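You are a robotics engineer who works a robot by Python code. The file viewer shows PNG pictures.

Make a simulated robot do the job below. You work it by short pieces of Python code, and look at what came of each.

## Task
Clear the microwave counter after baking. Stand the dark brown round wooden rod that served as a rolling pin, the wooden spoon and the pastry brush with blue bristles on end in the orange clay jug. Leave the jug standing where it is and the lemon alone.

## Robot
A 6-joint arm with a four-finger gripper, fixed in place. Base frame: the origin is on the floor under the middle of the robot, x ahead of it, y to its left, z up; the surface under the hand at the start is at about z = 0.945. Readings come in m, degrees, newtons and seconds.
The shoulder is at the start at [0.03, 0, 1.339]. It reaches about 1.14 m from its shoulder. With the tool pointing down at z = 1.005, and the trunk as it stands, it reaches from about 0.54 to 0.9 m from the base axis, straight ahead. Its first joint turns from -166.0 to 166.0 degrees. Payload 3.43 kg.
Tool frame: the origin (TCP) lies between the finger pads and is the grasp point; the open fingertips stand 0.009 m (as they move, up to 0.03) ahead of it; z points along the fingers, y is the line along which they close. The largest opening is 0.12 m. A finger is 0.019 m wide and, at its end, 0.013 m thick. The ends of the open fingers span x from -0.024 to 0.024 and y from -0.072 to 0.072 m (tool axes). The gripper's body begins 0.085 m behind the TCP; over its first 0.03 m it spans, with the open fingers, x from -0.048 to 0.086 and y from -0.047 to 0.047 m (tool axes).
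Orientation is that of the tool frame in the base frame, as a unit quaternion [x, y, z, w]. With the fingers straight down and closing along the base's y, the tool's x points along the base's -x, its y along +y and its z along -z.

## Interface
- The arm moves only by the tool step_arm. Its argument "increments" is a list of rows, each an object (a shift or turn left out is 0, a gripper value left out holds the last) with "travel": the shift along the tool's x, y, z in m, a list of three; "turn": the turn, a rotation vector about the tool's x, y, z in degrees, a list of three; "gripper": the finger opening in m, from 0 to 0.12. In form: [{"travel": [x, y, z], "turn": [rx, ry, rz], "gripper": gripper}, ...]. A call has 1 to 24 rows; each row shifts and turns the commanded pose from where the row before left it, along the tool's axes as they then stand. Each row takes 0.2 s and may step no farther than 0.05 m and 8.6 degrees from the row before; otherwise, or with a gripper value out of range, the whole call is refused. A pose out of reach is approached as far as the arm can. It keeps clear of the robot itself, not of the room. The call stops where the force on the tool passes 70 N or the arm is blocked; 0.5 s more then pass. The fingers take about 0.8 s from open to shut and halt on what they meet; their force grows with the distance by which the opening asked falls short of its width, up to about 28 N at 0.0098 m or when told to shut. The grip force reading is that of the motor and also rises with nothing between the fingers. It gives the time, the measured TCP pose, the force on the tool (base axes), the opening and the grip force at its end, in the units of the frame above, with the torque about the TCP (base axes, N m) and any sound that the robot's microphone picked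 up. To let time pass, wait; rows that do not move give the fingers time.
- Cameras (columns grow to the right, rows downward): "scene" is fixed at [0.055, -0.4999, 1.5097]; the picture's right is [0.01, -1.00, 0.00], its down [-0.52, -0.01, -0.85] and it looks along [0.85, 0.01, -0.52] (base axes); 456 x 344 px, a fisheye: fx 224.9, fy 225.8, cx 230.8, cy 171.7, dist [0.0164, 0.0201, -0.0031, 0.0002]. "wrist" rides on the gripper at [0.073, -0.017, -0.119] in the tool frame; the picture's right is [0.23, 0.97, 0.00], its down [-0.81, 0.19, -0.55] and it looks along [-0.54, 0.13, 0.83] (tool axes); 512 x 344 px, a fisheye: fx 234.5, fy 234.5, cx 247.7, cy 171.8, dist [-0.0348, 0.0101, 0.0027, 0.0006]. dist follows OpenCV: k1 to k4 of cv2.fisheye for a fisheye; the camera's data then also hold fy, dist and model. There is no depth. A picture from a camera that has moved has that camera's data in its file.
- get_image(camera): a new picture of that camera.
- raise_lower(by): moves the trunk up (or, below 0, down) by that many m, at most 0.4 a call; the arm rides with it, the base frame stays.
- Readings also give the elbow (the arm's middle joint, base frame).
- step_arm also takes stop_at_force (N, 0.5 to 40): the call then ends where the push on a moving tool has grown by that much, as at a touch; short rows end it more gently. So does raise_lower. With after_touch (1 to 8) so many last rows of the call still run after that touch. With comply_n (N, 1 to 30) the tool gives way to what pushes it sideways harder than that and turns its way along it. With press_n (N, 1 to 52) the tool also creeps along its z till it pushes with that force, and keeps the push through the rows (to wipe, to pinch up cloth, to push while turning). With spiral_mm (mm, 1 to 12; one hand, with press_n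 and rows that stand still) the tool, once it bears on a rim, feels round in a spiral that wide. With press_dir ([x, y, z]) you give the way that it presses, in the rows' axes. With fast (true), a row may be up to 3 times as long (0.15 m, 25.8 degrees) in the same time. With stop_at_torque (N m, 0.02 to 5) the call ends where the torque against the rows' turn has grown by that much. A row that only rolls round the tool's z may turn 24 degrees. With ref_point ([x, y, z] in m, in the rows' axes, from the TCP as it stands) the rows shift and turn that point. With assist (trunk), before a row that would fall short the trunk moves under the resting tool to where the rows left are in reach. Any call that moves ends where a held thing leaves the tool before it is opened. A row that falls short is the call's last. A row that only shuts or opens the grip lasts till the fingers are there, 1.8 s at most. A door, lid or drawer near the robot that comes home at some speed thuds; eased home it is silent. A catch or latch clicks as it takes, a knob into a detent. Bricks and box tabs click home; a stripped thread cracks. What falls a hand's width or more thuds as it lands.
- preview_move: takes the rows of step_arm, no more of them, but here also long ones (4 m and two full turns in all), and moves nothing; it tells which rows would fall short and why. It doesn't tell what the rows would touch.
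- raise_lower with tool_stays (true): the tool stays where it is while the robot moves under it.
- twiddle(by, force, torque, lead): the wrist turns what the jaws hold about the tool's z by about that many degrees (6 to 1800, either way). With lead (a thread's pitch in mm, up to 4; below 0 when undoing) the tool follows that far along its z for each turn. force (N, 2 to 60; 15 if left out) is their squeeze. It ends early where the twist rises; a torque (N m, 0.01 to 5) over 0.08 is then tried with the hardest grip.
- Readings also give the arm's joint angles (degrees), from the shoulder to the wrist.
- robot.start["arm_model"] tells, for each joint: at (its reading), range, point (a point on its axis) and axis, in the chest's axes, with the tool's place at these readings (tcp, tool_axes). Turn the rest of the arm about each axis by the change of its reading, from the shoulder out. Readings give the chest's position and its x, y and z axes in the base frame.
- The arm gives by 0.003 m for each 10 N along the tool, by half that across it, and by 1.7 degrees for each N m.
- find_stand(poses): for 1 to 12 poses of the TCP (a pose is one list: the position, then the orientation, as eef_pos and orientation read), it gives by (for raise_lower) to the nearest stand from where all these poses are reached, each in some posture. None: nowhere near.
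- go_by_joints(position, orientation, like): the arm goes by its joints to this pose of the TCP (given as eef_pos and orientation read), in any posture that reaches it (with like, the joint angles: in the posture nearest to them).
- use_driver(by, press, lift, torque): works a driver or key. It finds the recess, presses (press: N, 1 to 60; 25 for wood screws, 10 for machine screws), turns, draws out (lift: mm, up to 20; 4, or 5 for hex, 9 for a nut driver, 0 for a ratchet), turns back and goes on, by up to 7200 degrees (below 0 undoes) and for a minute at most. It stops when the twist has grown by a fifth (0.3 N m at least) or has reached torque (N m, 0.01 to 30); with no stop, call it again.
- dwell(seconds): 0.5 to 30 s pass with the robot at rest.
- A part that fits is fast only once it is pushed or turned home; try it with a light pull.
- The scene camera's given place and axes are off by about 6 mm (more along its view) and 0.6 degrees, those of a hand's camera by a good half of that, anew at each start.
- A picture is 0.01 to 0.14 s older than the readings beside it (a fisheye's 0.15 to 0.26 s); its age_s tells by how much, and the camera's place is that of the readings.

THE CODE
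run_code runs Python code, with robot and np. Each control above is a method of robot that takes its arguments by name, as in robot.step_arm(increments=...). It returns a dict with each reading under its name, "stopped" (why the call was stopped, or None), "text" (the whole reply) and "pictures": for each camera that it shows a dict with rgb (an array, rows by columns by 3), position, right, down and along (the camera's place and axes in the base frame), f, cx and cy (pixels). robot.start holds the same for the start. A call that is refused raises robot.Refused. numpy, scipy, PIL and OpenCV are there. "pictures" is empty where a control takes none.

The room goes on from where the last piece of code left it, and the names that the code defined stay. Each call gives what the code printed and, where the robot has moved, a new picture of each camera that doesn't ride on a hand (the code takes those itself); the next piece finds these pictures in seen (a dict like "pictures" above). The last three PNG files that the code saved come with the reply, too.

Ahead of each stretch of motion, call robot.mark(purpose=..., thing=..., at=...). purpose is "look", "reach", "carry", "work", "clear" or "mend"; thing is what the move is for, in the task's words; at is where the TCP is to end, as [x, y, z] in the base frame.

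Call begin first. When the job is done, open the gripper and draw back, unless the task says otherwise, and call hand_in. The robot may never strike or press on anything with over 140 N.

Request:
begin()

```text
The code runs in /workdir/runs/start0.
time_s: 0.0
eef_pos: [0.4169, 0.1724, 1.3921]
orientation: [0.0, 1.0, -0.001, -0.001]
wrist_force: [0.2, 0.0, 0.8]
ft_torque: [-0.01, 0.0, 0.02]
opening: 0.1197
grip_force: 0.1
joint angles: [-23.8, -6.3, 0.0, 107.5, 0.0, 90.0, 23.8]
elbow: [-0.0126, -0.0167, 1.7496]
trunk travel left (down, up): [-0.325, 0.215]
chest position: [0.001, 0.0012, 1.3388]
chest axes: [[1.0, 0.0, -0.0016], [0.0, 1.0, -0.0011], [0.0016, 0.0011, 1.0]]
at 0 s; pictures: scene
```

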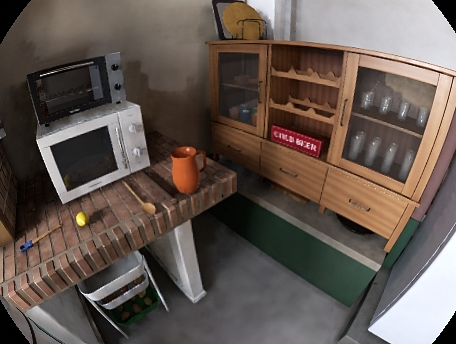

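```python
from PIL import Image
import cv2
print(robot.start.keys())
print(robot.start['arm_model'])
s=robot.get_image(camera='scene'); w=robot.get_image(camera='wrist')
S=s['pictures']['scene']; W=w['pictures']['wrist']
print({k:v for k,v in S.items() if k!='rgb'}); print({k:v for k,v in W.items() if k!='rgb'})
def save(p,name,box=None,sc=3):
    im=Image.fromarray(np.asarray(p['rgb']).astype(np.uint8))
    if box: im=im.crop(box)
    im=im.resize((int(im.width*sc),int(im.height*sc)),Image.BICUBIC); im.save(name)
save(S,'s.png');save(S,'s2.png',(0,120,250,320),5);save(W,'w.png')
```

```text
dict_keys(['stopped', 'text', 'time_s', 'eef_pos', 'orientation', 'wrist_force', 'ft_torque', 'opening', 'grip_force', 'joint angles', 'elbow', 'trunk travel left (down, up)', 'chest position', 'chest axes', 'pictures', 'arm_model'])
{'at': [-23.84, -6.26, 0.0, 107.45, -0.01, 89.97, 23.84], 'range': [[-164.0, 164.0], [-52.0, 84.0], [0.0, 0.0], [28.0, 167.0], [-164.0, 164.0], [-115.0, 115.0], [-172.0, 172.0]], 'point': [[0.0282, -0.0013, -0.1742], [0.0279, -0.0015, 0.0008], [0.0153, -0.0072, 0.1248], [-0.0142, -0.0203, 0.4142], [0.321, 0.1279, 0.2997], [0.4125, 0.1683, 0.2999], [0.4126, 0.1684, 0.2349]], 'axis': [[0.0016, 0.0011, -1.0], [0.0, 0.0, 0.0], [0.0, 0.0, 0.0], [0.0, 0.0, 0.0], [0.9147, 0.4042, 0.0019], [-0.4042, 0.9147, 0.0003], [0.0022, 0.0012, -1.0]], 'slides': [False, False, False, False, False, False, False], 'tcp': [0.413, 0.1686, 0.0569], 'tool_axes': [[-1.0, 0.0, -0.0022], [0.0, 1.0, 0.0012], [0.0022, 0.0012, -1.0]]}
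{'position': array([ 0.055 , -0.4999,  1.5097]), 'right': array([ 0.0134, -0.9999,  0.    ]), 'down': array([-0.5211, -0.007 , -0.8535]), 'along': array([ 0.8534,  0.0114, -0.5211]), 'f': 224.9, 'cx': 230.8, 'cy': 171.7, 'fy': 225.8, 'dist': array([ 0.0164,  0.0201, -0.0031,  0.0002]), 'model': 'fisheye', 'age_s': 0.204}
{'position': array([0.3432, 0.1544, 1.5122]), 'right': array([-2.300e-01,  9.731e-01, -9.000e-04]), 'down': array([0.8107, 0.1922, 0.5529]), 'along': array([ 0.5383,  0.1264, -0.8332]), 'f': 234.5, 'cx': 247.7, 'cy': 171.8, 'fy': 234.5, 'dist': array([-0.0348,  0.0101,  0.0027,  0.0006]), 'model': 'fisheye', 'age_s': 0.258}
at 0 s; pictures: s.png, s2.png, w.png
```

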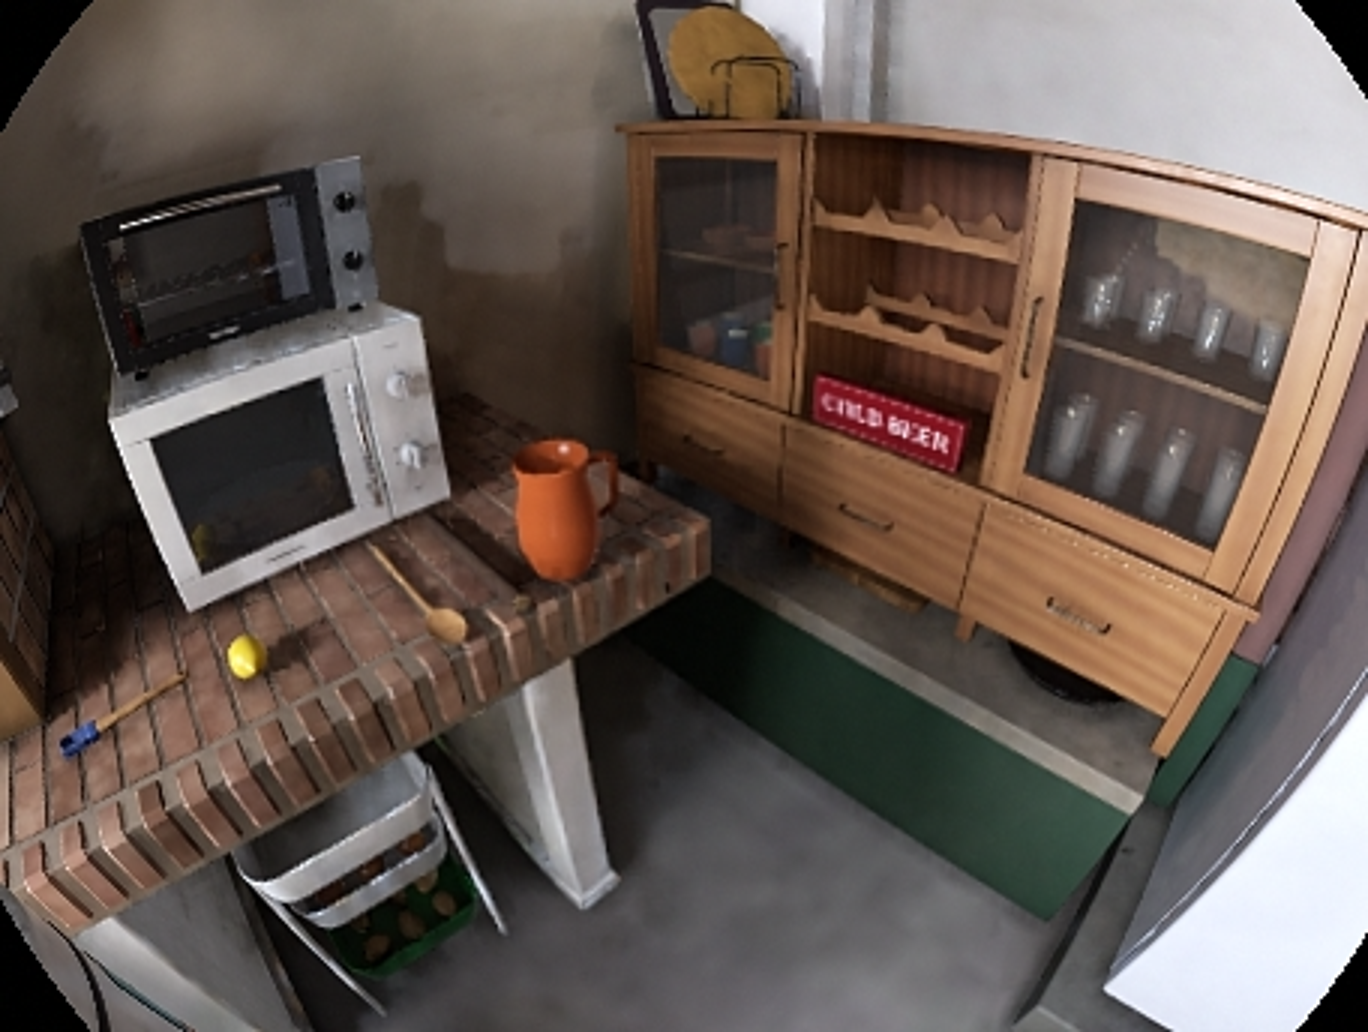

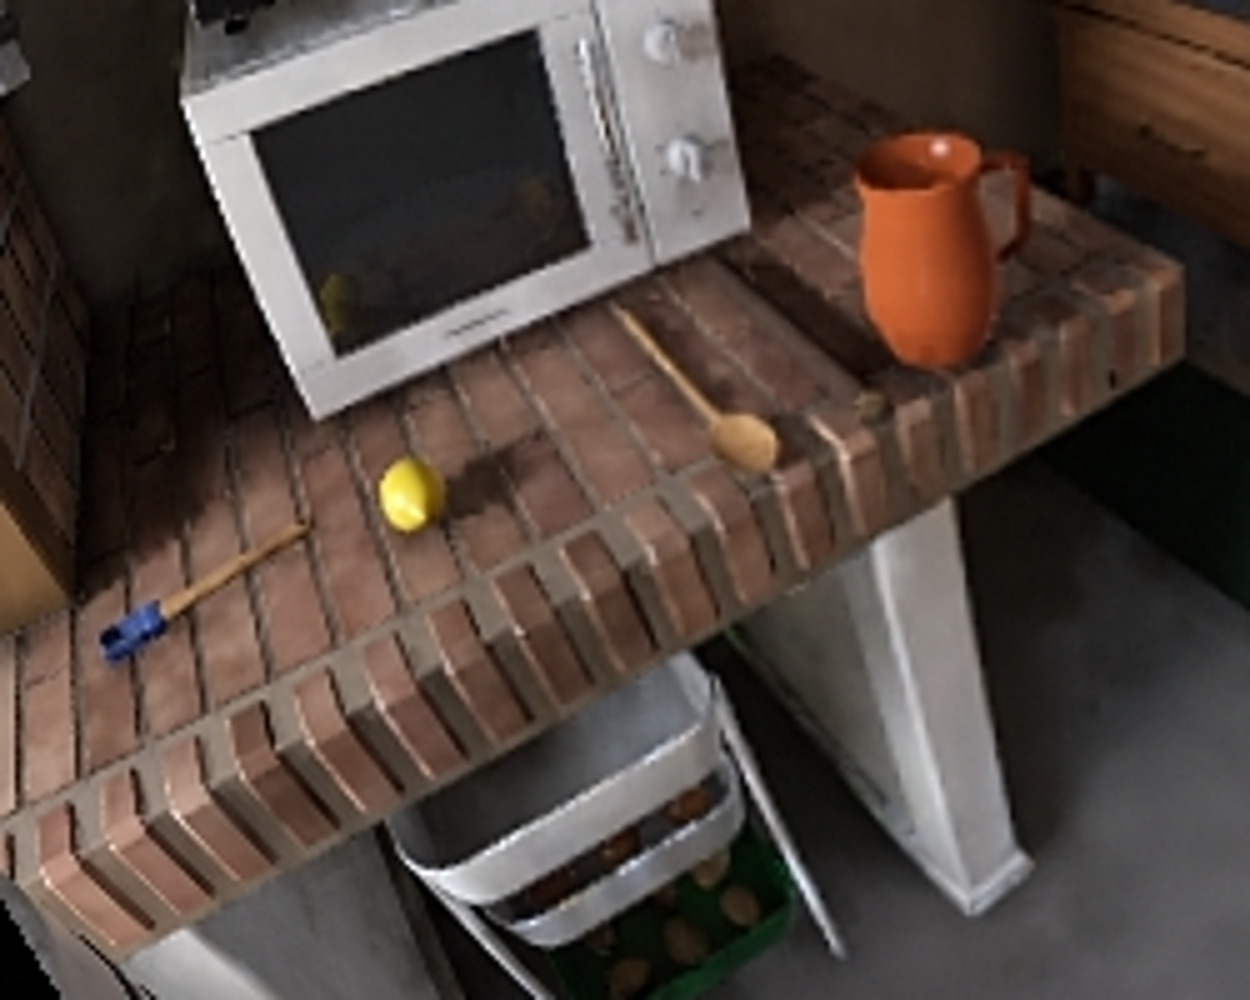

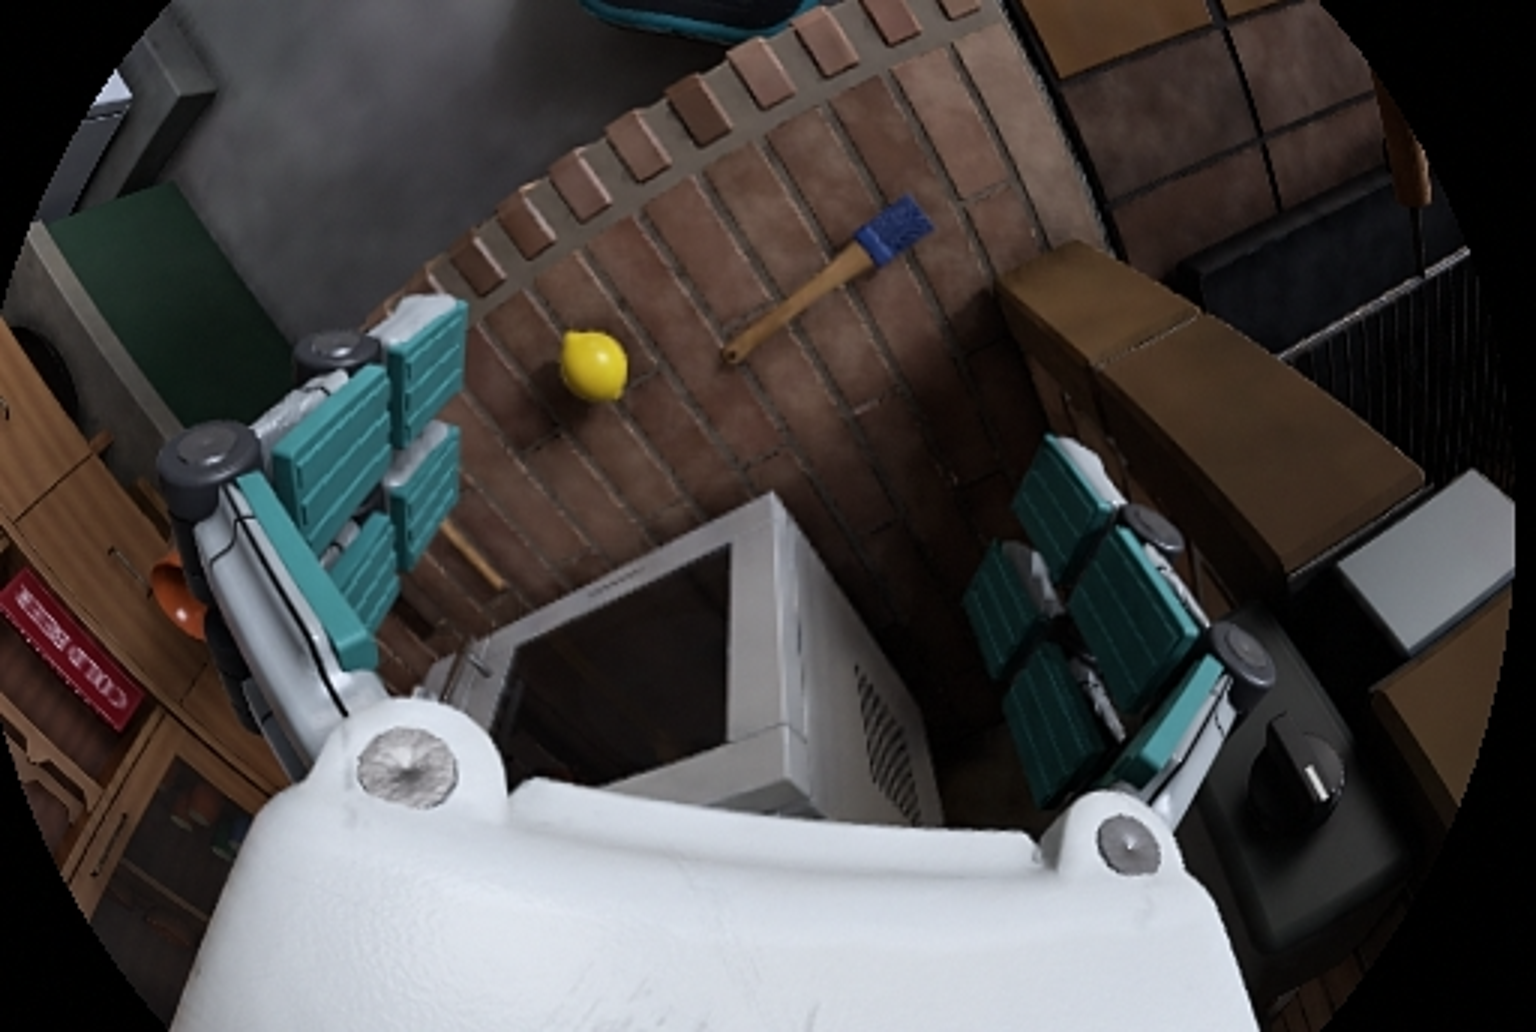

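```python
from scipy.spatial.transform import Rotation as Rot, Slerp
np.set_printoptions(precision=4,suppress=True)
def KD(p): return np.array([[p['f'],0,p['cx']],[0,p['fy'],p['cy']],[0,0,1.]]),np.array(p['dist'],float)
def RM(p): return np.stack([p['right'],p['down'],p['along']],1)
def ray(p,u,v):
    K,D=KD(p)
    x=(u-p['cx'])/p['f']; y=(v-p['cy'])/p['fy']; td=np.hypot(x,y); t=td
    for i in range(20):
        f=t*(1+D[0]*t**2+D[1]*t**4+D[2]*t**6+D[3]*t**8)-td
        t-=f/(1+3*D[0]*t**2+5*D[1]*t**4+7*D[2]*t**6+9*D[3]*t**8)
    d=np.array([x/td*np.sin(t),y/td*np.sin(t),np.cos(t)])
    r=RM(p)@d
    return r/np.linalg.norm(r)
def hit(p,u,v,z):
    r=ray(p,u,v);o=np.array(p['position']);return o+r*(z-o[2])/r[2]
def proj(p,X):
    K,D=KD(p); X=np.atleast_2d(X); c=(X-np.array(p['position']))@RM(p)
    r=np.hypot(c[:,0],c[:,1]); t=np.arctan2(r,c[:,2]); td=t*(1+D[0]*t**2+D[1]*t**4+D[2]*t**6+D[3]*t**8)
    return np.stack([p['cx']+p['f']*td*c[:,0]/r,p['cy']+p['fy']*td*c[:,1]/r],1)
def tri(obs):
    A=np.zeros((3,3));b=np.zeros(3)
    for p,u,v in obs:
        r=ray(p,u,v);M=np.eye(3)-np.outer(r,r);A+=M;b+=M@np.array(p['position'])
    X=np.linalg.solve(A,b)
    return X,[np.linalg.norm(np.cross(X-np.array(p['position']),ray(p,u,v))) for p,u,v in obs]
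def zoom(p,name,box,sc,gamma=1.0,pts=None,grid=10):
    from PIL import ImageDraw
    a=np.asarray(p['rgb']).astype(float)/255
    im=Image.fromarray((a**gamma*255).astype(np.uint8)).crop(box)
    im=im.resize((int(im.width*sc),int(im.height*sc)),Image.BICUBIC)
    d=ImageDraw.Draw(im)
    if grid:
        for u in range((box[0]//grid+1)*grid,box[2],grid):
            x=(u+.5-box[0])*sc; d.line([x,0,x,8],fill='yellow'); d.text((x+2,8),str(u),fill='yellow')
        for v in range((box[1]//grid+1)*grid,box[3],grid):
            y=(v+.5-box[1])*sc; d.line([0,y,8,y],fill='yellow'); d.text((10,y-4),str(v),fill='yellow')
    if pts is not None:
        for u,v in pts:
            x=(u+.5-box[0])*sc;y=(v+.5-box[1])*sc; d.ellipse([x-1.5,y-1.5,x+1.5,y+1.5],fill=(0,255,0))
    im.save(name)
S0,W0=S,W
zoom(S0,'s.png',(110,135,220,225),12,0.6)
zoom(S0,'s2.png',(10,200,100,260),12,0.8)
zoom(W0,'w.png',(140,50,330,210),7,0.8)
```

```text
at 0 s; pictures: s.png, s2.png, w.png
```

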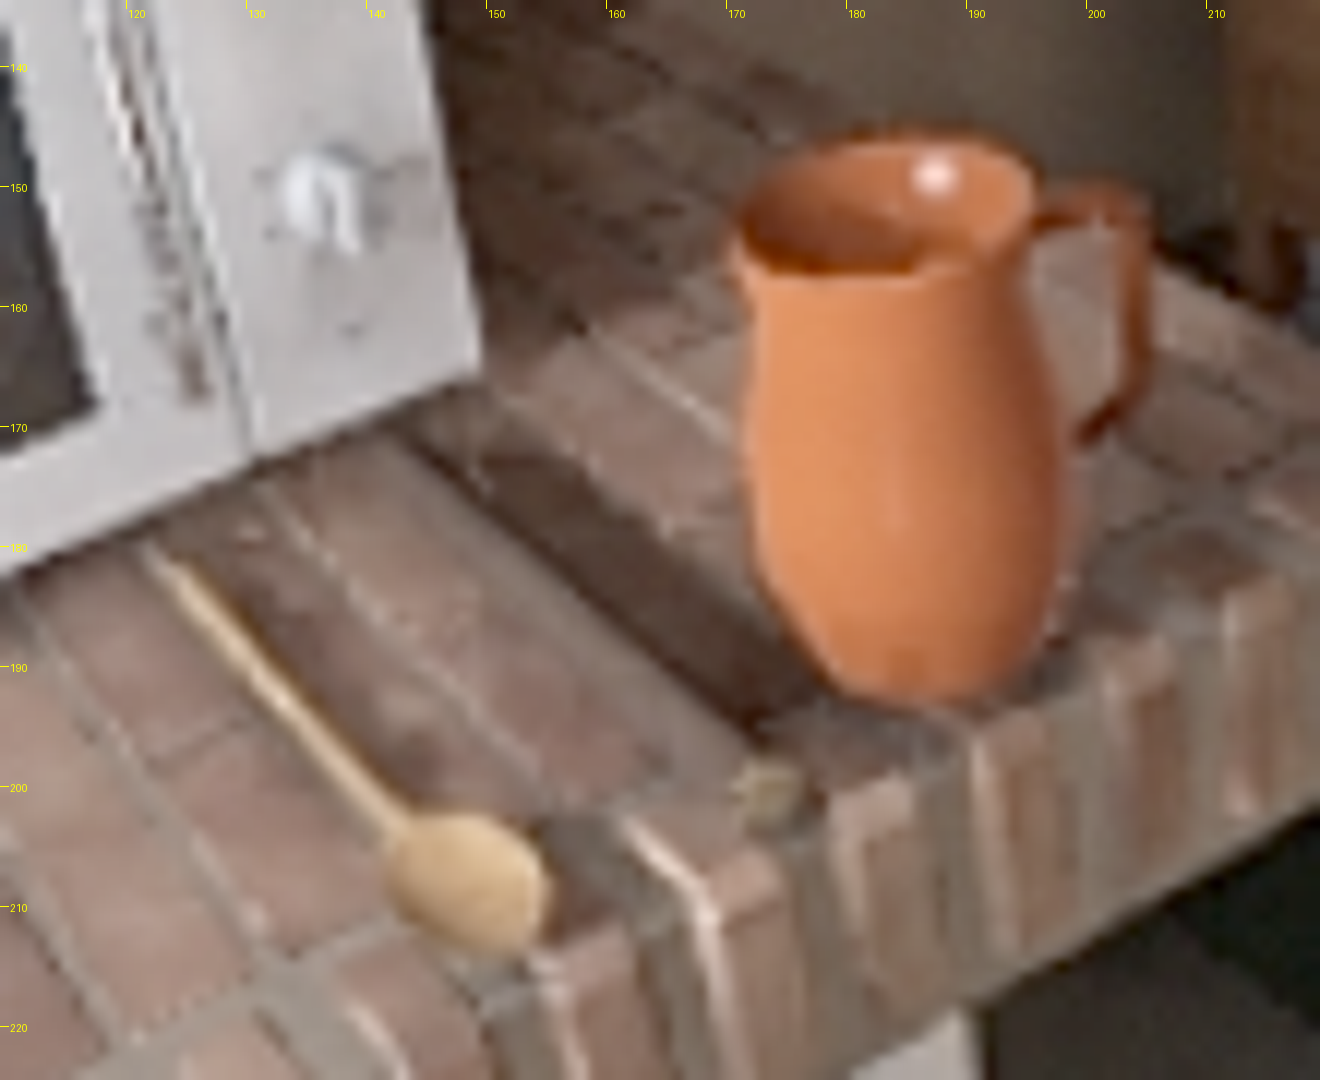

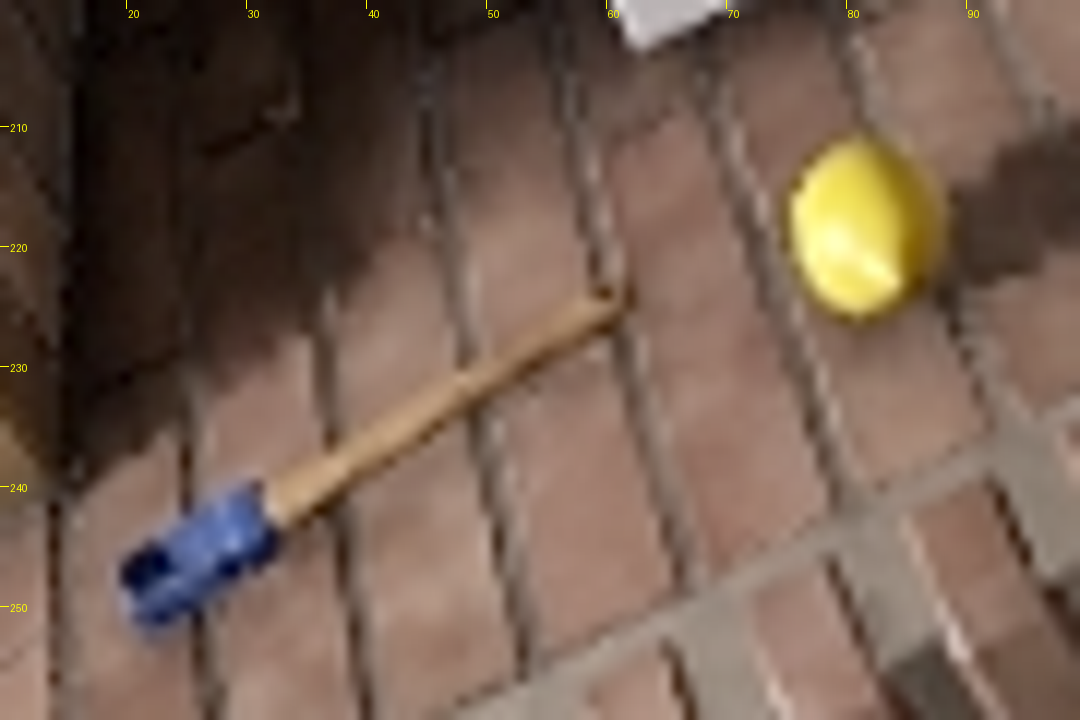

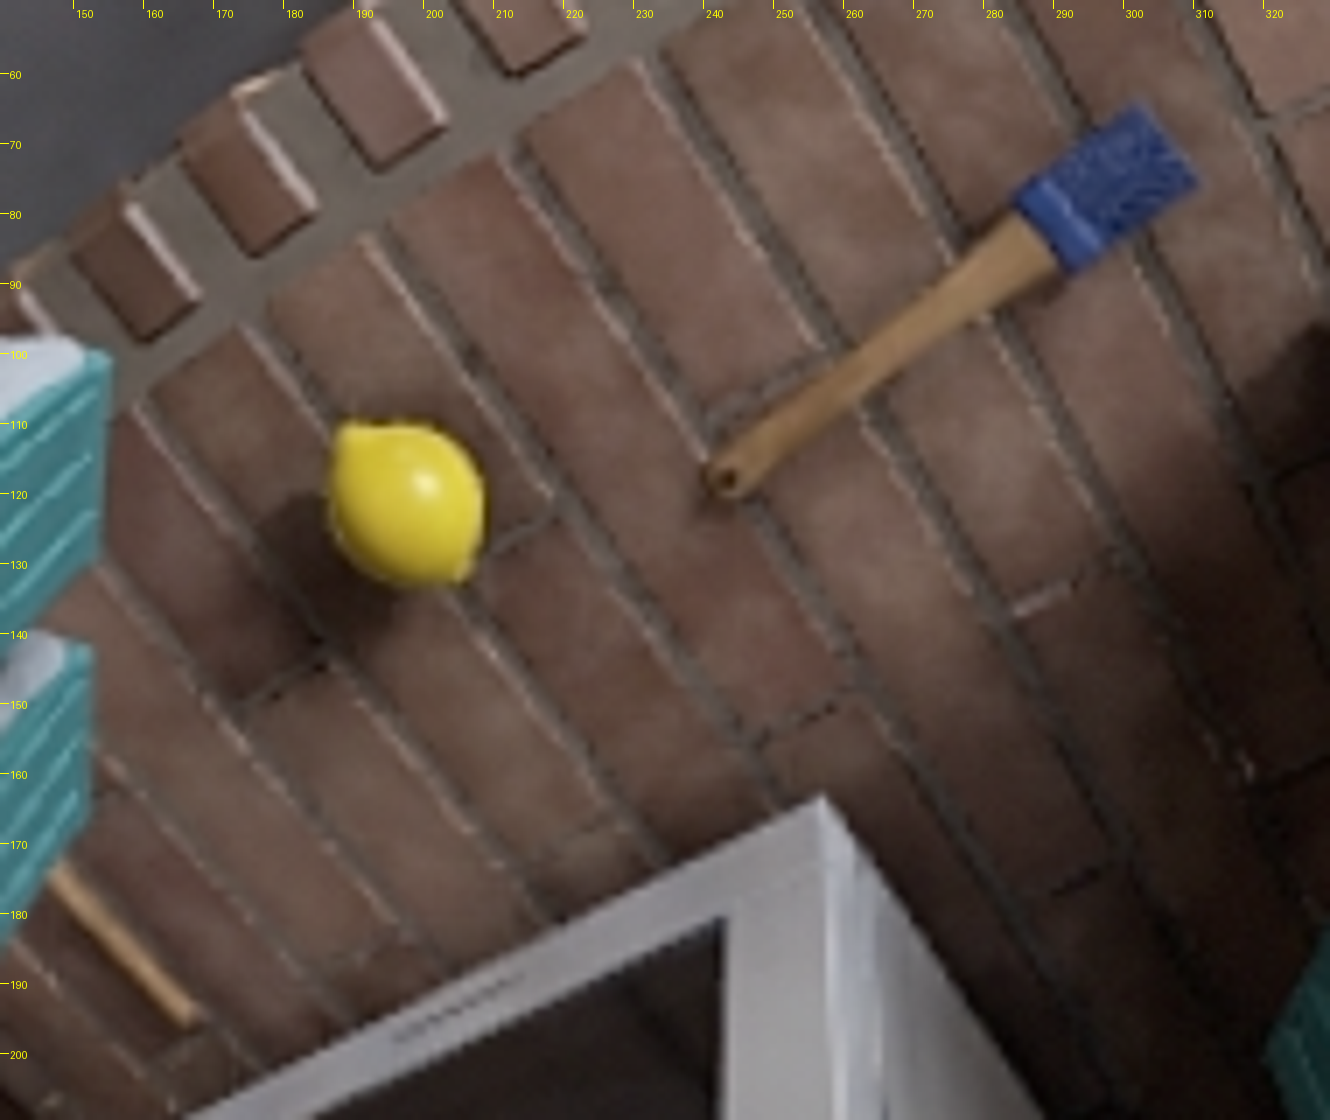

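```python
print('brush tail',tri([(S0,61,224.3),(W0,242,119)]))
print('brush neck',tri([(S0,32,241.5),(W0,287.5,84)]))
print('lemon',tri([(S0,81.8,218.3),(W0,197.5,121.5)]))
print('spoon tail',tri([(S0,123,181),(W0,167,195.5)]))
print('mw corner',tri([(S0,62.5,203.5),(W0,257,163)]))
for n,uv,z in [('rod near',(173.5,200.5),.957),('rod far',(140,171),.957),('spoon bowl',(148.5,208),.955),('spoon tip',(153,213),.96),('spoon neck',(142.5,203),.953),('spoon tail',(123,181),.951),('jug front base',(186.5,193.5),.945),('mw right',(149.5,165.5),.96),('corner',(236.5,173),.945)]:
    print(n,hit(S0,*uv,z))
def ortho(p,name,z,xr=(0.3,1.15),yr=(-0.6,0.45),res=0.001,gamma=.7,grid=0.05,pts=None):
    from PIL import ImageDraw
    xs=np.arange(xr[1],xr[0],-res);ys=np.arange(yr[1],yr[0],-res)
    X,Y=np.meshgrid(xs,ys,indexing='ij');P=np.stack([X.ravel(),Y.ravel(),np.full(X.size,z)],1)
    uv=proj(p,P).astype(np.float32)
    im=cv2.remap(np.asarray(p['rgb']).astype(np.uint8),uv[:,0].reshape(X.shape),uv[:,1].reshape(X.shape),cv2.INTER_CUBIC)
    im=Image.fromarray(((im/255.)**gamma*255).astype(np.uint8));d=ImageDraw.Draw(im)
    gx=np.arange(np.ceil(xr[0]/grid)*grid,xr[1],grid);gy=np.arange(np.ceil(yr[0]/grid)*grid,yr[1],grid)
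    for x in gx:
        d.text((2,(xr[1]-x)/res-5),'%.2f'%x,fill='yellow')
        for y in gy:
            a,b=(yr[1]-y)/res,(xr[1]-x)/res; d.line([a-2,b,a+2,b],fill='cyan');d.line([a,b-2,a,b+2],fill='cyan')
    for y in gy: d.text(((yr[1]-y)/res-12,2),'%.2f'%y,fill='yellow')
    if pts is not None:
        for q in pts:
            a,b=(yr[1]-q[1])/res,(xr[1]-q[0])/res; d.ellipse([a-2,b-2,a+2,b+2],fill=(0,255,0))
    im.save(name)
ortho(S0,'s.png',0.955);ortho(W0,'w.png',0.955)
```

```text
brush tail (array([0.553 , 0.1878, 0.9529]), [np.float64(0.0013411703531528631), np.float64(0.001341170353152656)])
brush neck (array([0.4376, 0.2727, 0.9539]), [np.float64(0.0031830723842127774), np.float64(0.003183072384212874)])
lemon (array([0.5758, 0.0791, 0.976 ]), [np.float64(0.002960490407579213), np.float64(0.002960490407579197)])
spoon tail (array([0.8438, 0.009 , 0.9698]), [np.float64(0.003824287326564937), np.float64(0.003824287326564922)])
mw corner (array([0.6652, 0.255 , 0.9646]), [np.float64(0.0020652999560322807), np.float64(0.002065299956032052)])
rod near [ 0.7377 -0.2624  0.957 ]
rod far [ 0.9608 -0.0338  0.957 ]
spoon bowl [ 0.6884 -0.1702  0.955 ]
spoon tip [ 0.6554 -0.2002  0.96  ]
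spoon neck [ 0.7195 -0.1332  0.953 ]
spoon tail [0.8778 0.028  0.951 ]
jug front base [ 0.8016 -0.3031  0.945 ]
mw right [ 1.0105 -0.0696  0.96  ]
corner [ 0.9683 -0.5149  0.945 ]
at 0 s; pictures: s.png, w.png
```

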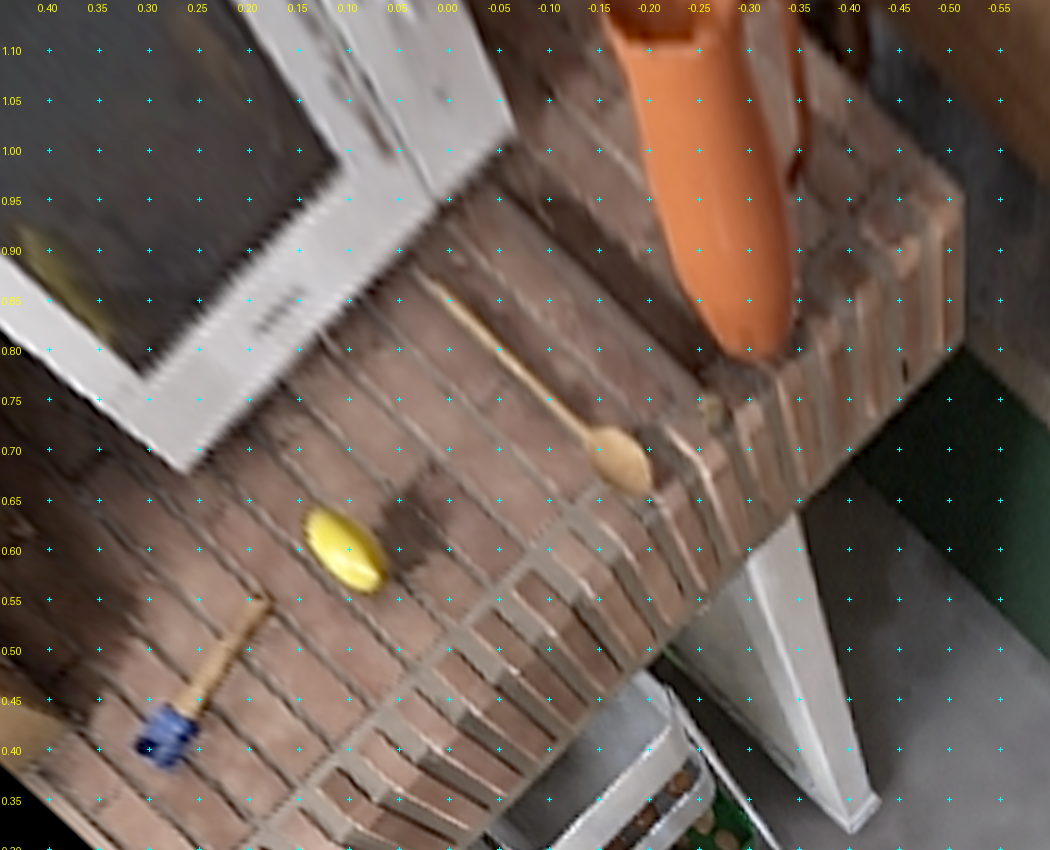

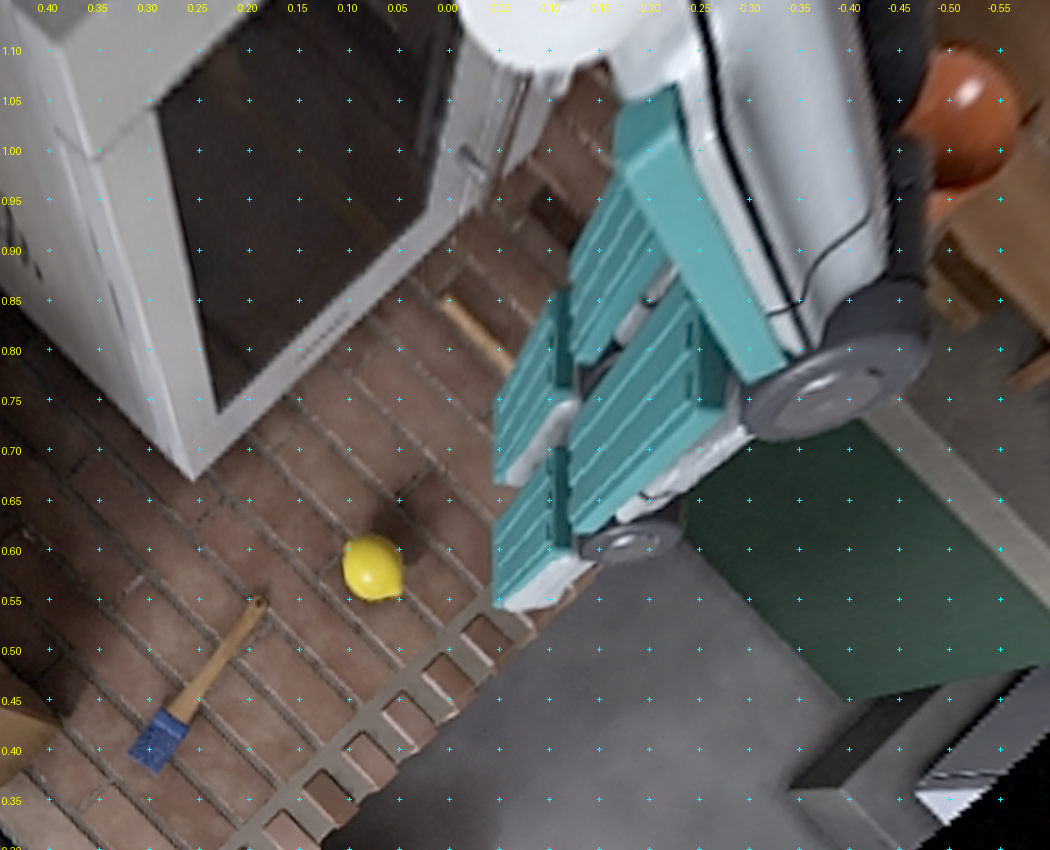

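```python
from scipy.optimize import least_squares
# jug: rim + base from scene
def circ(c,r,z,n=60):
    t=np.linspace(0,2*np.pi,n,endpoint=False);return np.stack([c[0]+r*np.cos(t),c[1]+r*np.sin(t),np.full(n,z)],1)
for z in [1.11,1.12,1.13,1.14,1.15]:
    print(z,hit(S0,183.3,151.3,z),hit(S0,170.5,154,z),hit(S0,196,150.5,z),hit(S0,184,145.5,z),hit(S0,183,157.8,z))
zoom(W0,'w.png',(35,170,95,230),14,0.8)
AM=robot.start['arm_model']
Q0=np.array(AM['at']);PT=np.array(AM['point']);AX=np.array(AM['axis']);AX[1]=AX[5];AX[3]=AX[5]
RNG=np.array(AM['range'])
def fk(q,chest=(0.001,0.0012,1.3388),full=False):
    R=np.eye(3);t=np.zeros(3);pts=[]
    for i in range(7):
        pts.append(R@PT[i]+t+chest)
        if i==2: continue
        Ri=Rot.from_rotvec(AX[i]/np.linalg.norm(AX[i])*np.radians(q[i]-Q0[i])).as_matrix()
        t=t+R@(PT[i]-Ri@PT[i]);R=R@Ri
    p=R@np.array(AM['tcp'])+t+chest;Rt=R@np.array(AM['tool_axes']).T
    return (p,Rt,np.array(pts)) if full else (p,Rt)
def ik(p,R,q0,chest=(0.001,0.0012,1.3388)):
    idx=[0,1,3,4,5,6]
    def f(x):
        q=np.zeros(7);q[idx]=x;a,b=fk(q,chest);return np.r_[a-p,0.3*Rot.from_matrix(b@R.T).as_rotvec()]
    r=least_squares(f,np.array(q0,float)[idx]);q=np.zeros(7);q[idx]=r.x;return q,np.linalg.norm(r.fun)
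def frame(z,x):
    z=np.array(z,float);z/=np.linalg.norm(z);x=np.array(x,float);x-=z*(x@z);x/=np.linalg.norm(x);return np.stack([x,np.cross(z,x),z],1)
def az(a): return np.array([np.cos(np.radians(a)),np.sin(np.radians(a)),0])
UP=np.array([0,0,1.])
q,e=ik(np.array([.77,-.225,.96]),frame(-UP,-az(45)),Q0);print(q,e)
for a in [-30,-45,-60,-75]:
    print(a,ik(np.array([.83,-.295,1.18]),frame(az(a),UP),[10,20,0,100,-90,50,-70]),ik(np.array([.83,-.295,1.42]),frame(az(a),UP),[10,20,0,100,-90,50,-70]))
print(ik(np.array([.89,-.105,.96]),frame(-UP,-az(45)),q))
print(ik(np.array([.44,.27,.96]),frame(-UP,-az(-36)),Q0))
```

```text
1.11 [ 0.8662 -0.2951  1.11  ] [ 0.8426 -0.2465  1.11  ] [ 0.873 -0.347  1.11 ] [ 0.9225 -0.2868  1.11  ] [ 0.8096 -0.3053  1.11  ]
1.12 [ 0.8459 -0.3002  1.12  ] [ 0.8229 -0.2529  1.12  ] [ 0.8525 -0.3508  1.12  ] [ 0.9008 -0.2921  1.12  ] [ 0.7908 -0.3102  1.12  ]
1.13 [ 0.8256 -0.3054  1.13  ] [ 0.8032 -0.2592  1.13  ] [ 0.8321 -0.3546  1.13  ] [ 0.8791 -0.2974  1.13  ] [ 0.7719 -0.3151  1.13  ]
1.14 [ 0.8053 -0.3105  1.14  ] [ 0.7835 -0.2655  1.14  ] [ 0.8116 -0.3584  1.14  ] [ 0.8574 -0.3027  1.14  ] [ 0.753  -0.3199  1.14  ]
1.15 [ 0.785  -0.3156  1.15  ] [ 0.7637 -0.2719  1.15  ] [ 0.7911 -0.3623  1.15  ] [ 0.8357 -0.3081  1.15  ] [ 0.7341 -0.3248  1.15  ]
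[ 16.8825  69.0591   0.      54.8238  -0.0948  67.3803 -61.8498] 2.065127884691654e-08
-30 (array([  16.3645,   55.5459,    0.    ,   87.2286, -159.9071,   43.3309,
        -14.9945]), np.float64(4.938373144118651e-10)) (array([  16.3317,   32.0048,    0.    ,   89.956 , -145.4951,   24.6609,
        -32.0889]), np.float64(1.214364139503419e-10))
-45 (array([  11.0673,   57.6245,    0.    ,   82.6048, -133.0982,   49.8631,
        -34.6644]), np.float64(4.4955295700734857e-07)) (array([  11.0385,   34.9487,    0.    ,   85.3352, -115.876 ,   38.3849,
        -58.3523]), np.float64(1.0677564960610106e-12))
-60 (array([   7.0835,   61.4957,    0.    ,   74.1969, -113.187 ,   60.2125,
        -49.361 ]), np.float64(3.0796729451035615e-07)) (array([   7.0587,   40.1226,    0.    ,   76.9805, -101.7085,   54.5885,
        -70.4483]), np.float64(5.44175860041264e-12))
-75 (array([  4.6595,  67.247 ,   0.    ,  62.0911, -99.6019,  72.7654,
       -60.4931]), np.float64(1.0005557979553332e-11)) (array([  4.6378,  47.2499,   0.    ,  65.0684, -93.9795,  70.7576,
       -78.297 ]), np.float64(5.619896531606764e-10))
(array([  6.9437,  86.6084,   0.    ,  20.4713,  -0.0753,  84.1975,
       -51.9371]), np.float64(4.3207243842939825e-07))
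(array([-33.3284,  44.1788,   0.    , 108.2838,   0.0001,  38.8423,
        69.3205]), np.float64(3.987135211849661e-10))
at 0 s; pictures: w.png
```

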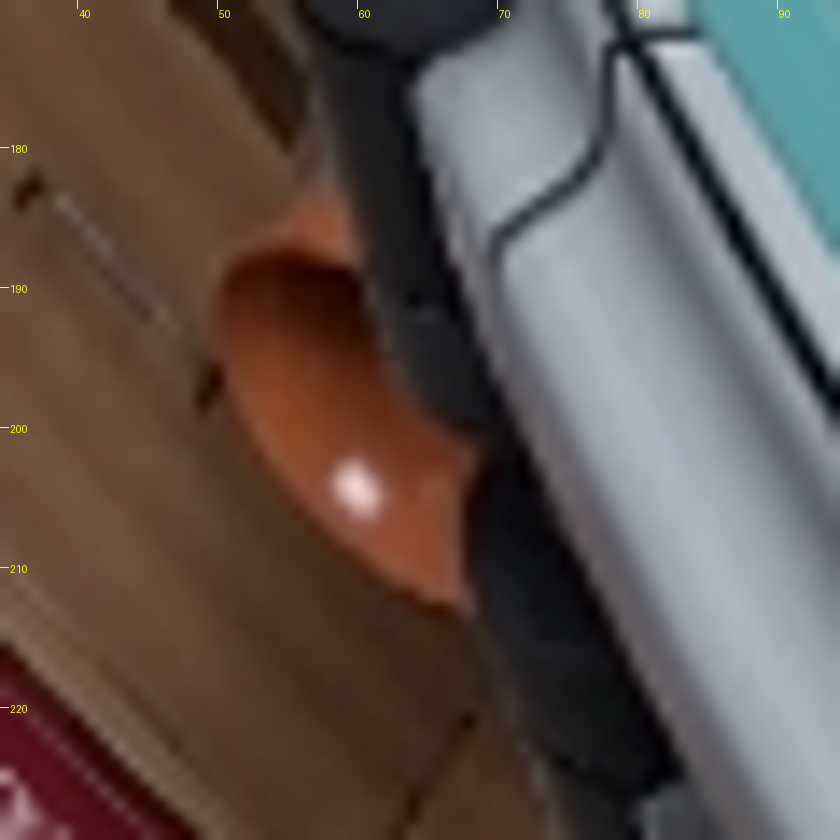

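```python
class St: pass
st=St(); st.p=np.array(robot.start['eef_pos'],float); st.R=Rot.from_quat(robot.start['orientation']).as_matrix(); st.g=0.12; st.last=robot.start
def show(r):
    print('stopped',r['stopped'],'| t',r['time_s'],'pos',r['eef_pos'],'F',r['wrist_force'],'T',r['ft_torque'],'open',r['opening'],'gf',r['grip_force'],'q',r['joint angles'])
    for l in r['text'].split('\n'):
        if 'sound' in l.lower() or 'thud' in l.lower() or 'click' in l.lower(): print(l)
def pose(r): return np.array(r['eef_pos'],float),Rot.from_quat(r['orientation']).as_matrix()
def plan(wps,v=0.04,w=7.5,blend=1.5,ease=2.0,start=None):
    # wps: list of (p,R); smooth path through/near them; returns list of (p,R)
    p0,R0=start if start else (st.p,st.R)
    Ps=[p0]+[np.array(a,float) for a,b in wps];Rs=[R0]+[b for a,b in wps]
    L=[0]
    for i in range(len(wps)):
        L.append(L[-1]+max(np.linalg.norm(Ps[i+1]-Ps[i])/v,np.degrees(Rot.from_matrix(Rs[i].T@Rs[i+1]).magnitude())/w,1e-3))
    L=np.array(L);T=L[-1];Ps=np.array(Ps);sl=Slerp(L,Rot.from_matrix(np.array(Rs)))
    e=min(ease,T) if ease>0 else 0
    n=int(np.ceil(T+e));tt=np.linspace(0,T+e,2001)
    vel=np.minimum(1,np.minimum(tt/e,(T+e-tt)/e)) if e>0 else np.ones_like(tt)
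    ss=np.r_[0,np.cumsum((vel[1:]+vel[:-1])/2)];ss=ss/ss[-1]*T
    out=[]
    for s in np.interp(np.linspace(0,T+e,n+1)[1:],tt,ss):
        b=max(min(blend,s,T-s),0);u=np.clip(np.linspace(s-b,s+b,11),0,T)
        out.append((np.array([np.interp(u,L,Ps[:,k]).mean() for k in range(3)]),sl(u).mean().as_matrix()))
    return out
def rows_of(path,g=None,gspan=(0,1)):
    rows=[];p,R=st.p,st.R;n=len(path)
    for i,(a,b) in enumerate(path):
        row={'travel':(R.T@(a-p)).tolist(),'turn':np.degrees(Rot.from_matrix(R.T@b).as_rotvec()).tolist()}
        if g is not None:
            f=np.clip(((i+1)/n-gspan[0])/(gspan[1]-gspan[0]),0,1);row['gripper']=float(st.g+(g-st.g)*f)
        rows.append(row);p,R=a,b
    return rows
def run(path,g=None,gspan=(0,1),**kw):
    rows=rows_of(path,g,gspan)
    k=int(np.ceil(len(rows)/24));m=int(np.ceil(len(rows)/k))
    for i in range(0,len(rows),m):
        r=robot.step_arm(increments=rows[i:i+m],**kw);st.last=r
        if r['stopped']:
            print(r['text']);st.p,st.R=pose(r);return r
    st.p,st.R=path[-1]
    if g is not None: st.g=g
    show(r);p,R=pose(r);print('rows',len(rows),'err',p-st.p,np.degrees(Rot.from_matrix(R@st.R.T).as_rotvec()))
    return r
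def prev(path):
    rows=rows_of(path)
    if len(rows)>24:
        idx=np.unique(np.linspace(0,len(path)-1,24).round().astype(int));rows=rows_of([path[i] for i in idx])
    print(len(path),robot.preview_move(increments=rows)['text'])
def grip(g):
    r=robot.step_arm(increments=[{'gripper':g}]);st.g=g;st.last=r;show(r);return r
def pic(c): return robot.get_image(camera=c)['pictures'][c]
def gframe(a,tilt,roll=0):
    t=np.radians(tilt);R=frame(az(a)*np.sin(t)-UP*np.cos(t),-az(a))
    return Rot.from_rotvec(az(a)*np.radians(roll)).as_matrix()@R
tgt=[0.68,-0.23,1.22]
path=plan([(tgt,gframe(45,15))],v=0.045)
prev(path)
robot.mark(purpose='reach',thing='dark brown round wooden rod',at=tgt)
r=run(path,g=0.045)
W1=pic('wrist');zoom(W1,'w.png',(0,0,512,344),3,0.7,grid=20)
ortho(W1,'o.png',0.957,(0.6,1.05),(-0.45,0.1),0.0005)
```

```text
14 every row is in reach
stopped None | t 4.0 pos [0.6799, -0.2292, 1.2228] F [-0.9, 0.1, -0.7] T [-0.02, 0.01, 0.03] open 0.0453 gf 0.1 q [24.4, 35.7, 0.0, 124.4, 14.1, 84.6, -70.0]
rows 14 err [-0.0001  0.0008  0.0028] [-0.0683 -0.062  -0.2079]
at 4 s; pictures: scene, w.png, o.png
```

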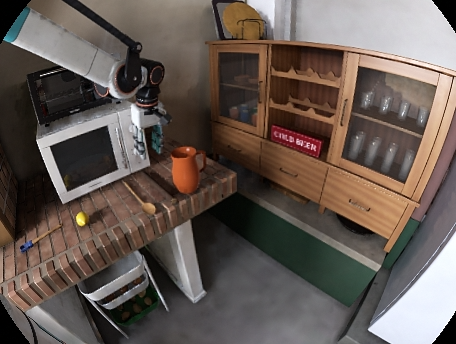

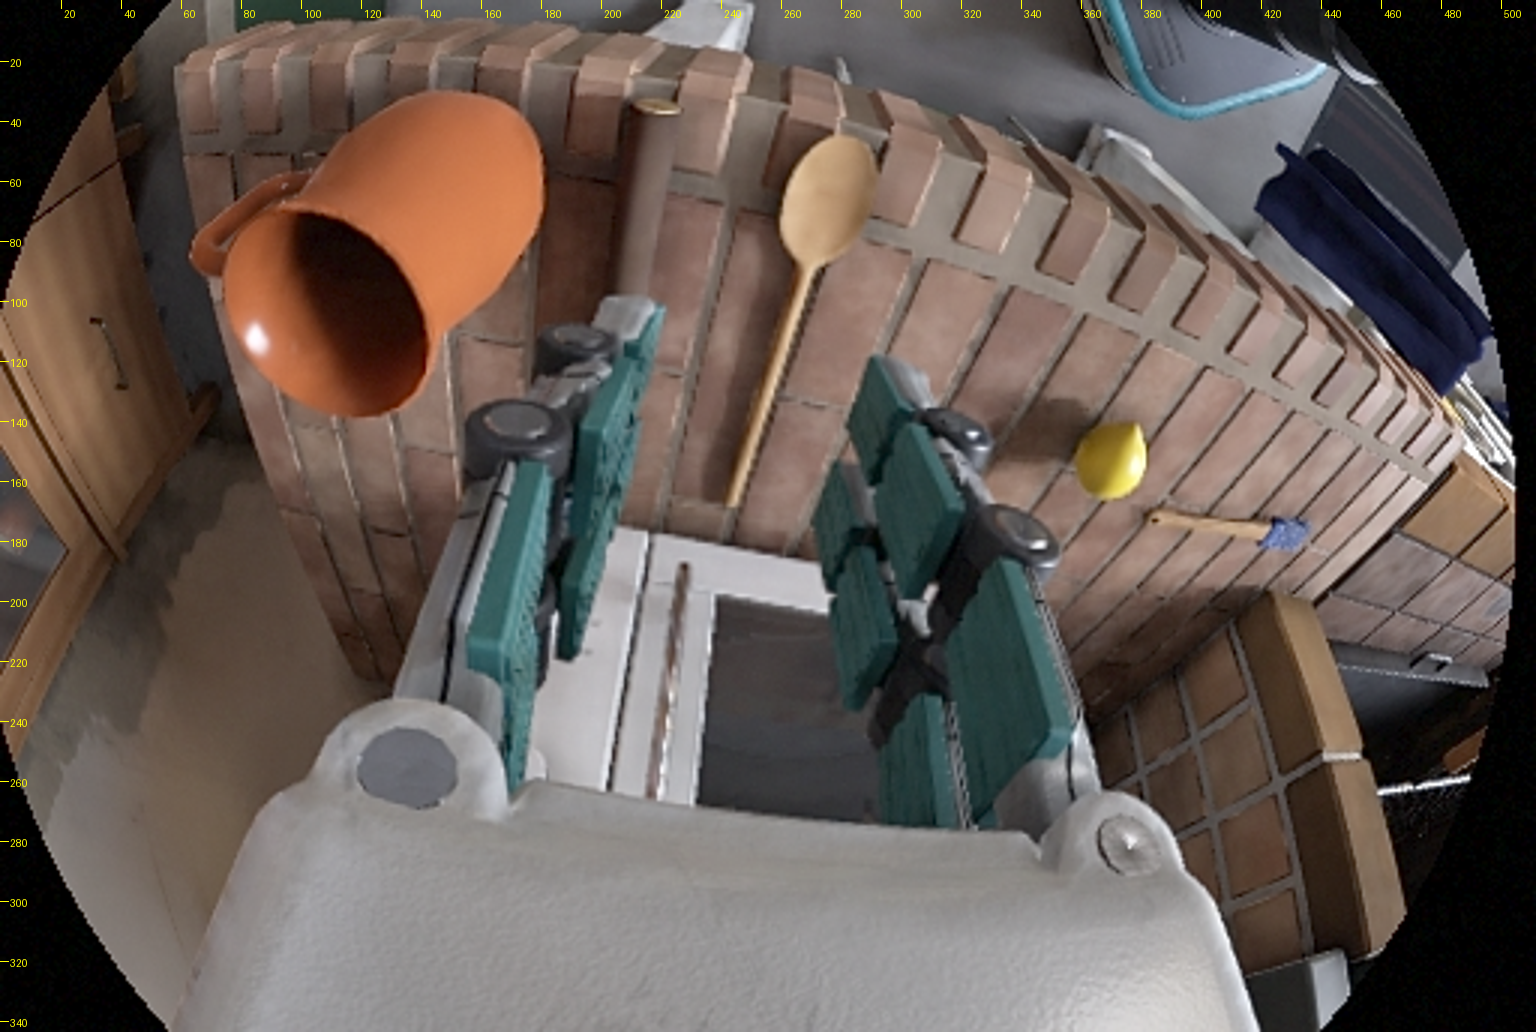

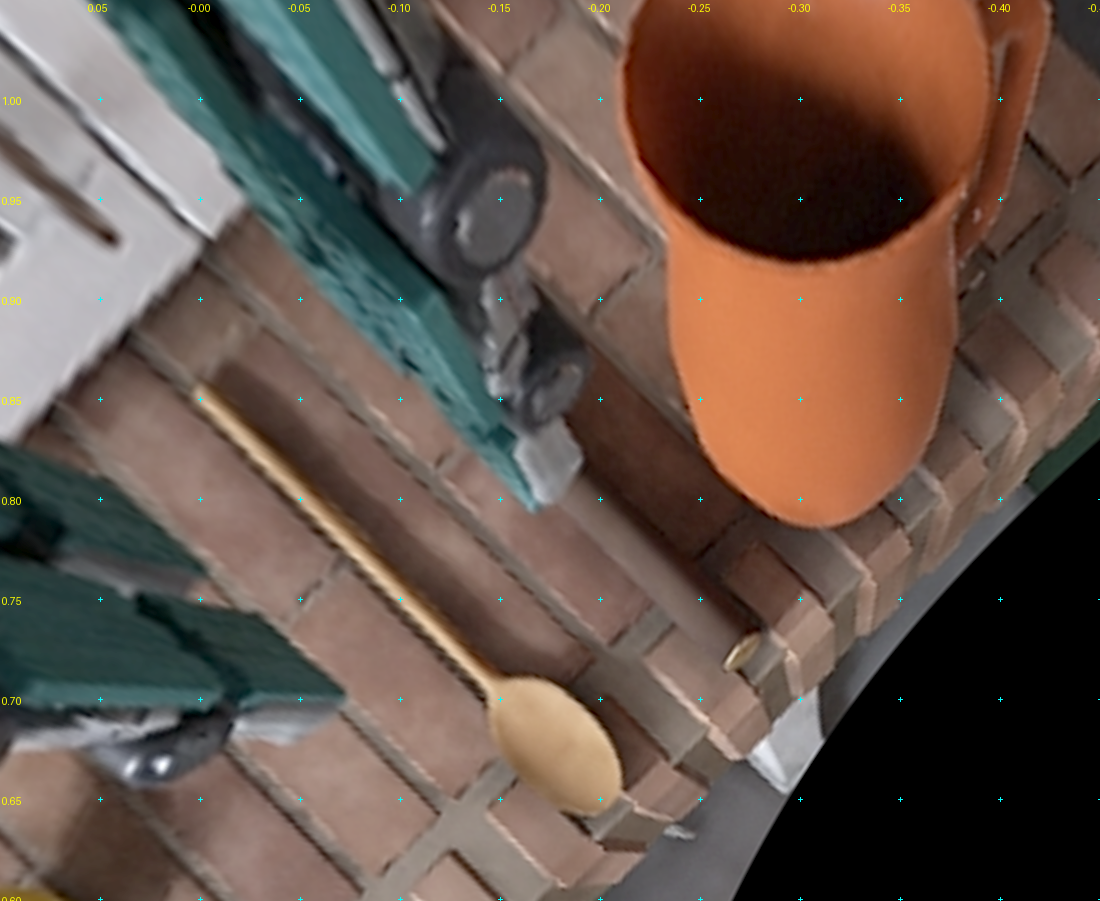

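```python
def avgpic(c,n=4):
    ps=[pic(c) for i in range(n)];p=dict(ps[-1]);p['rgb']=np.mean([np.asarray(a['rgb']).astype(float) for a in ps],0).round().astype(np.uint8);return p
g=robot.get_image(camera='wrist');print(g['text'])
print(W1['position'])
W1=avgpic('wrist');S1=avgpic('scene');print(W1['position'])
zoom(W1,'w.png',(55,20,195,150),9,0.7)
zoom(W1,'w2.png',(185,20,315,180),7,0.8)
zoom(S1,'s.png',(95,45,215,225),6,0.7)
```

```text
taken
[ 0.6185 -0.3138  1.3178]
[ 0.6185 -0.3138  1.3178]
at 4 s; pictures: w.png, w2.png, s.png
```

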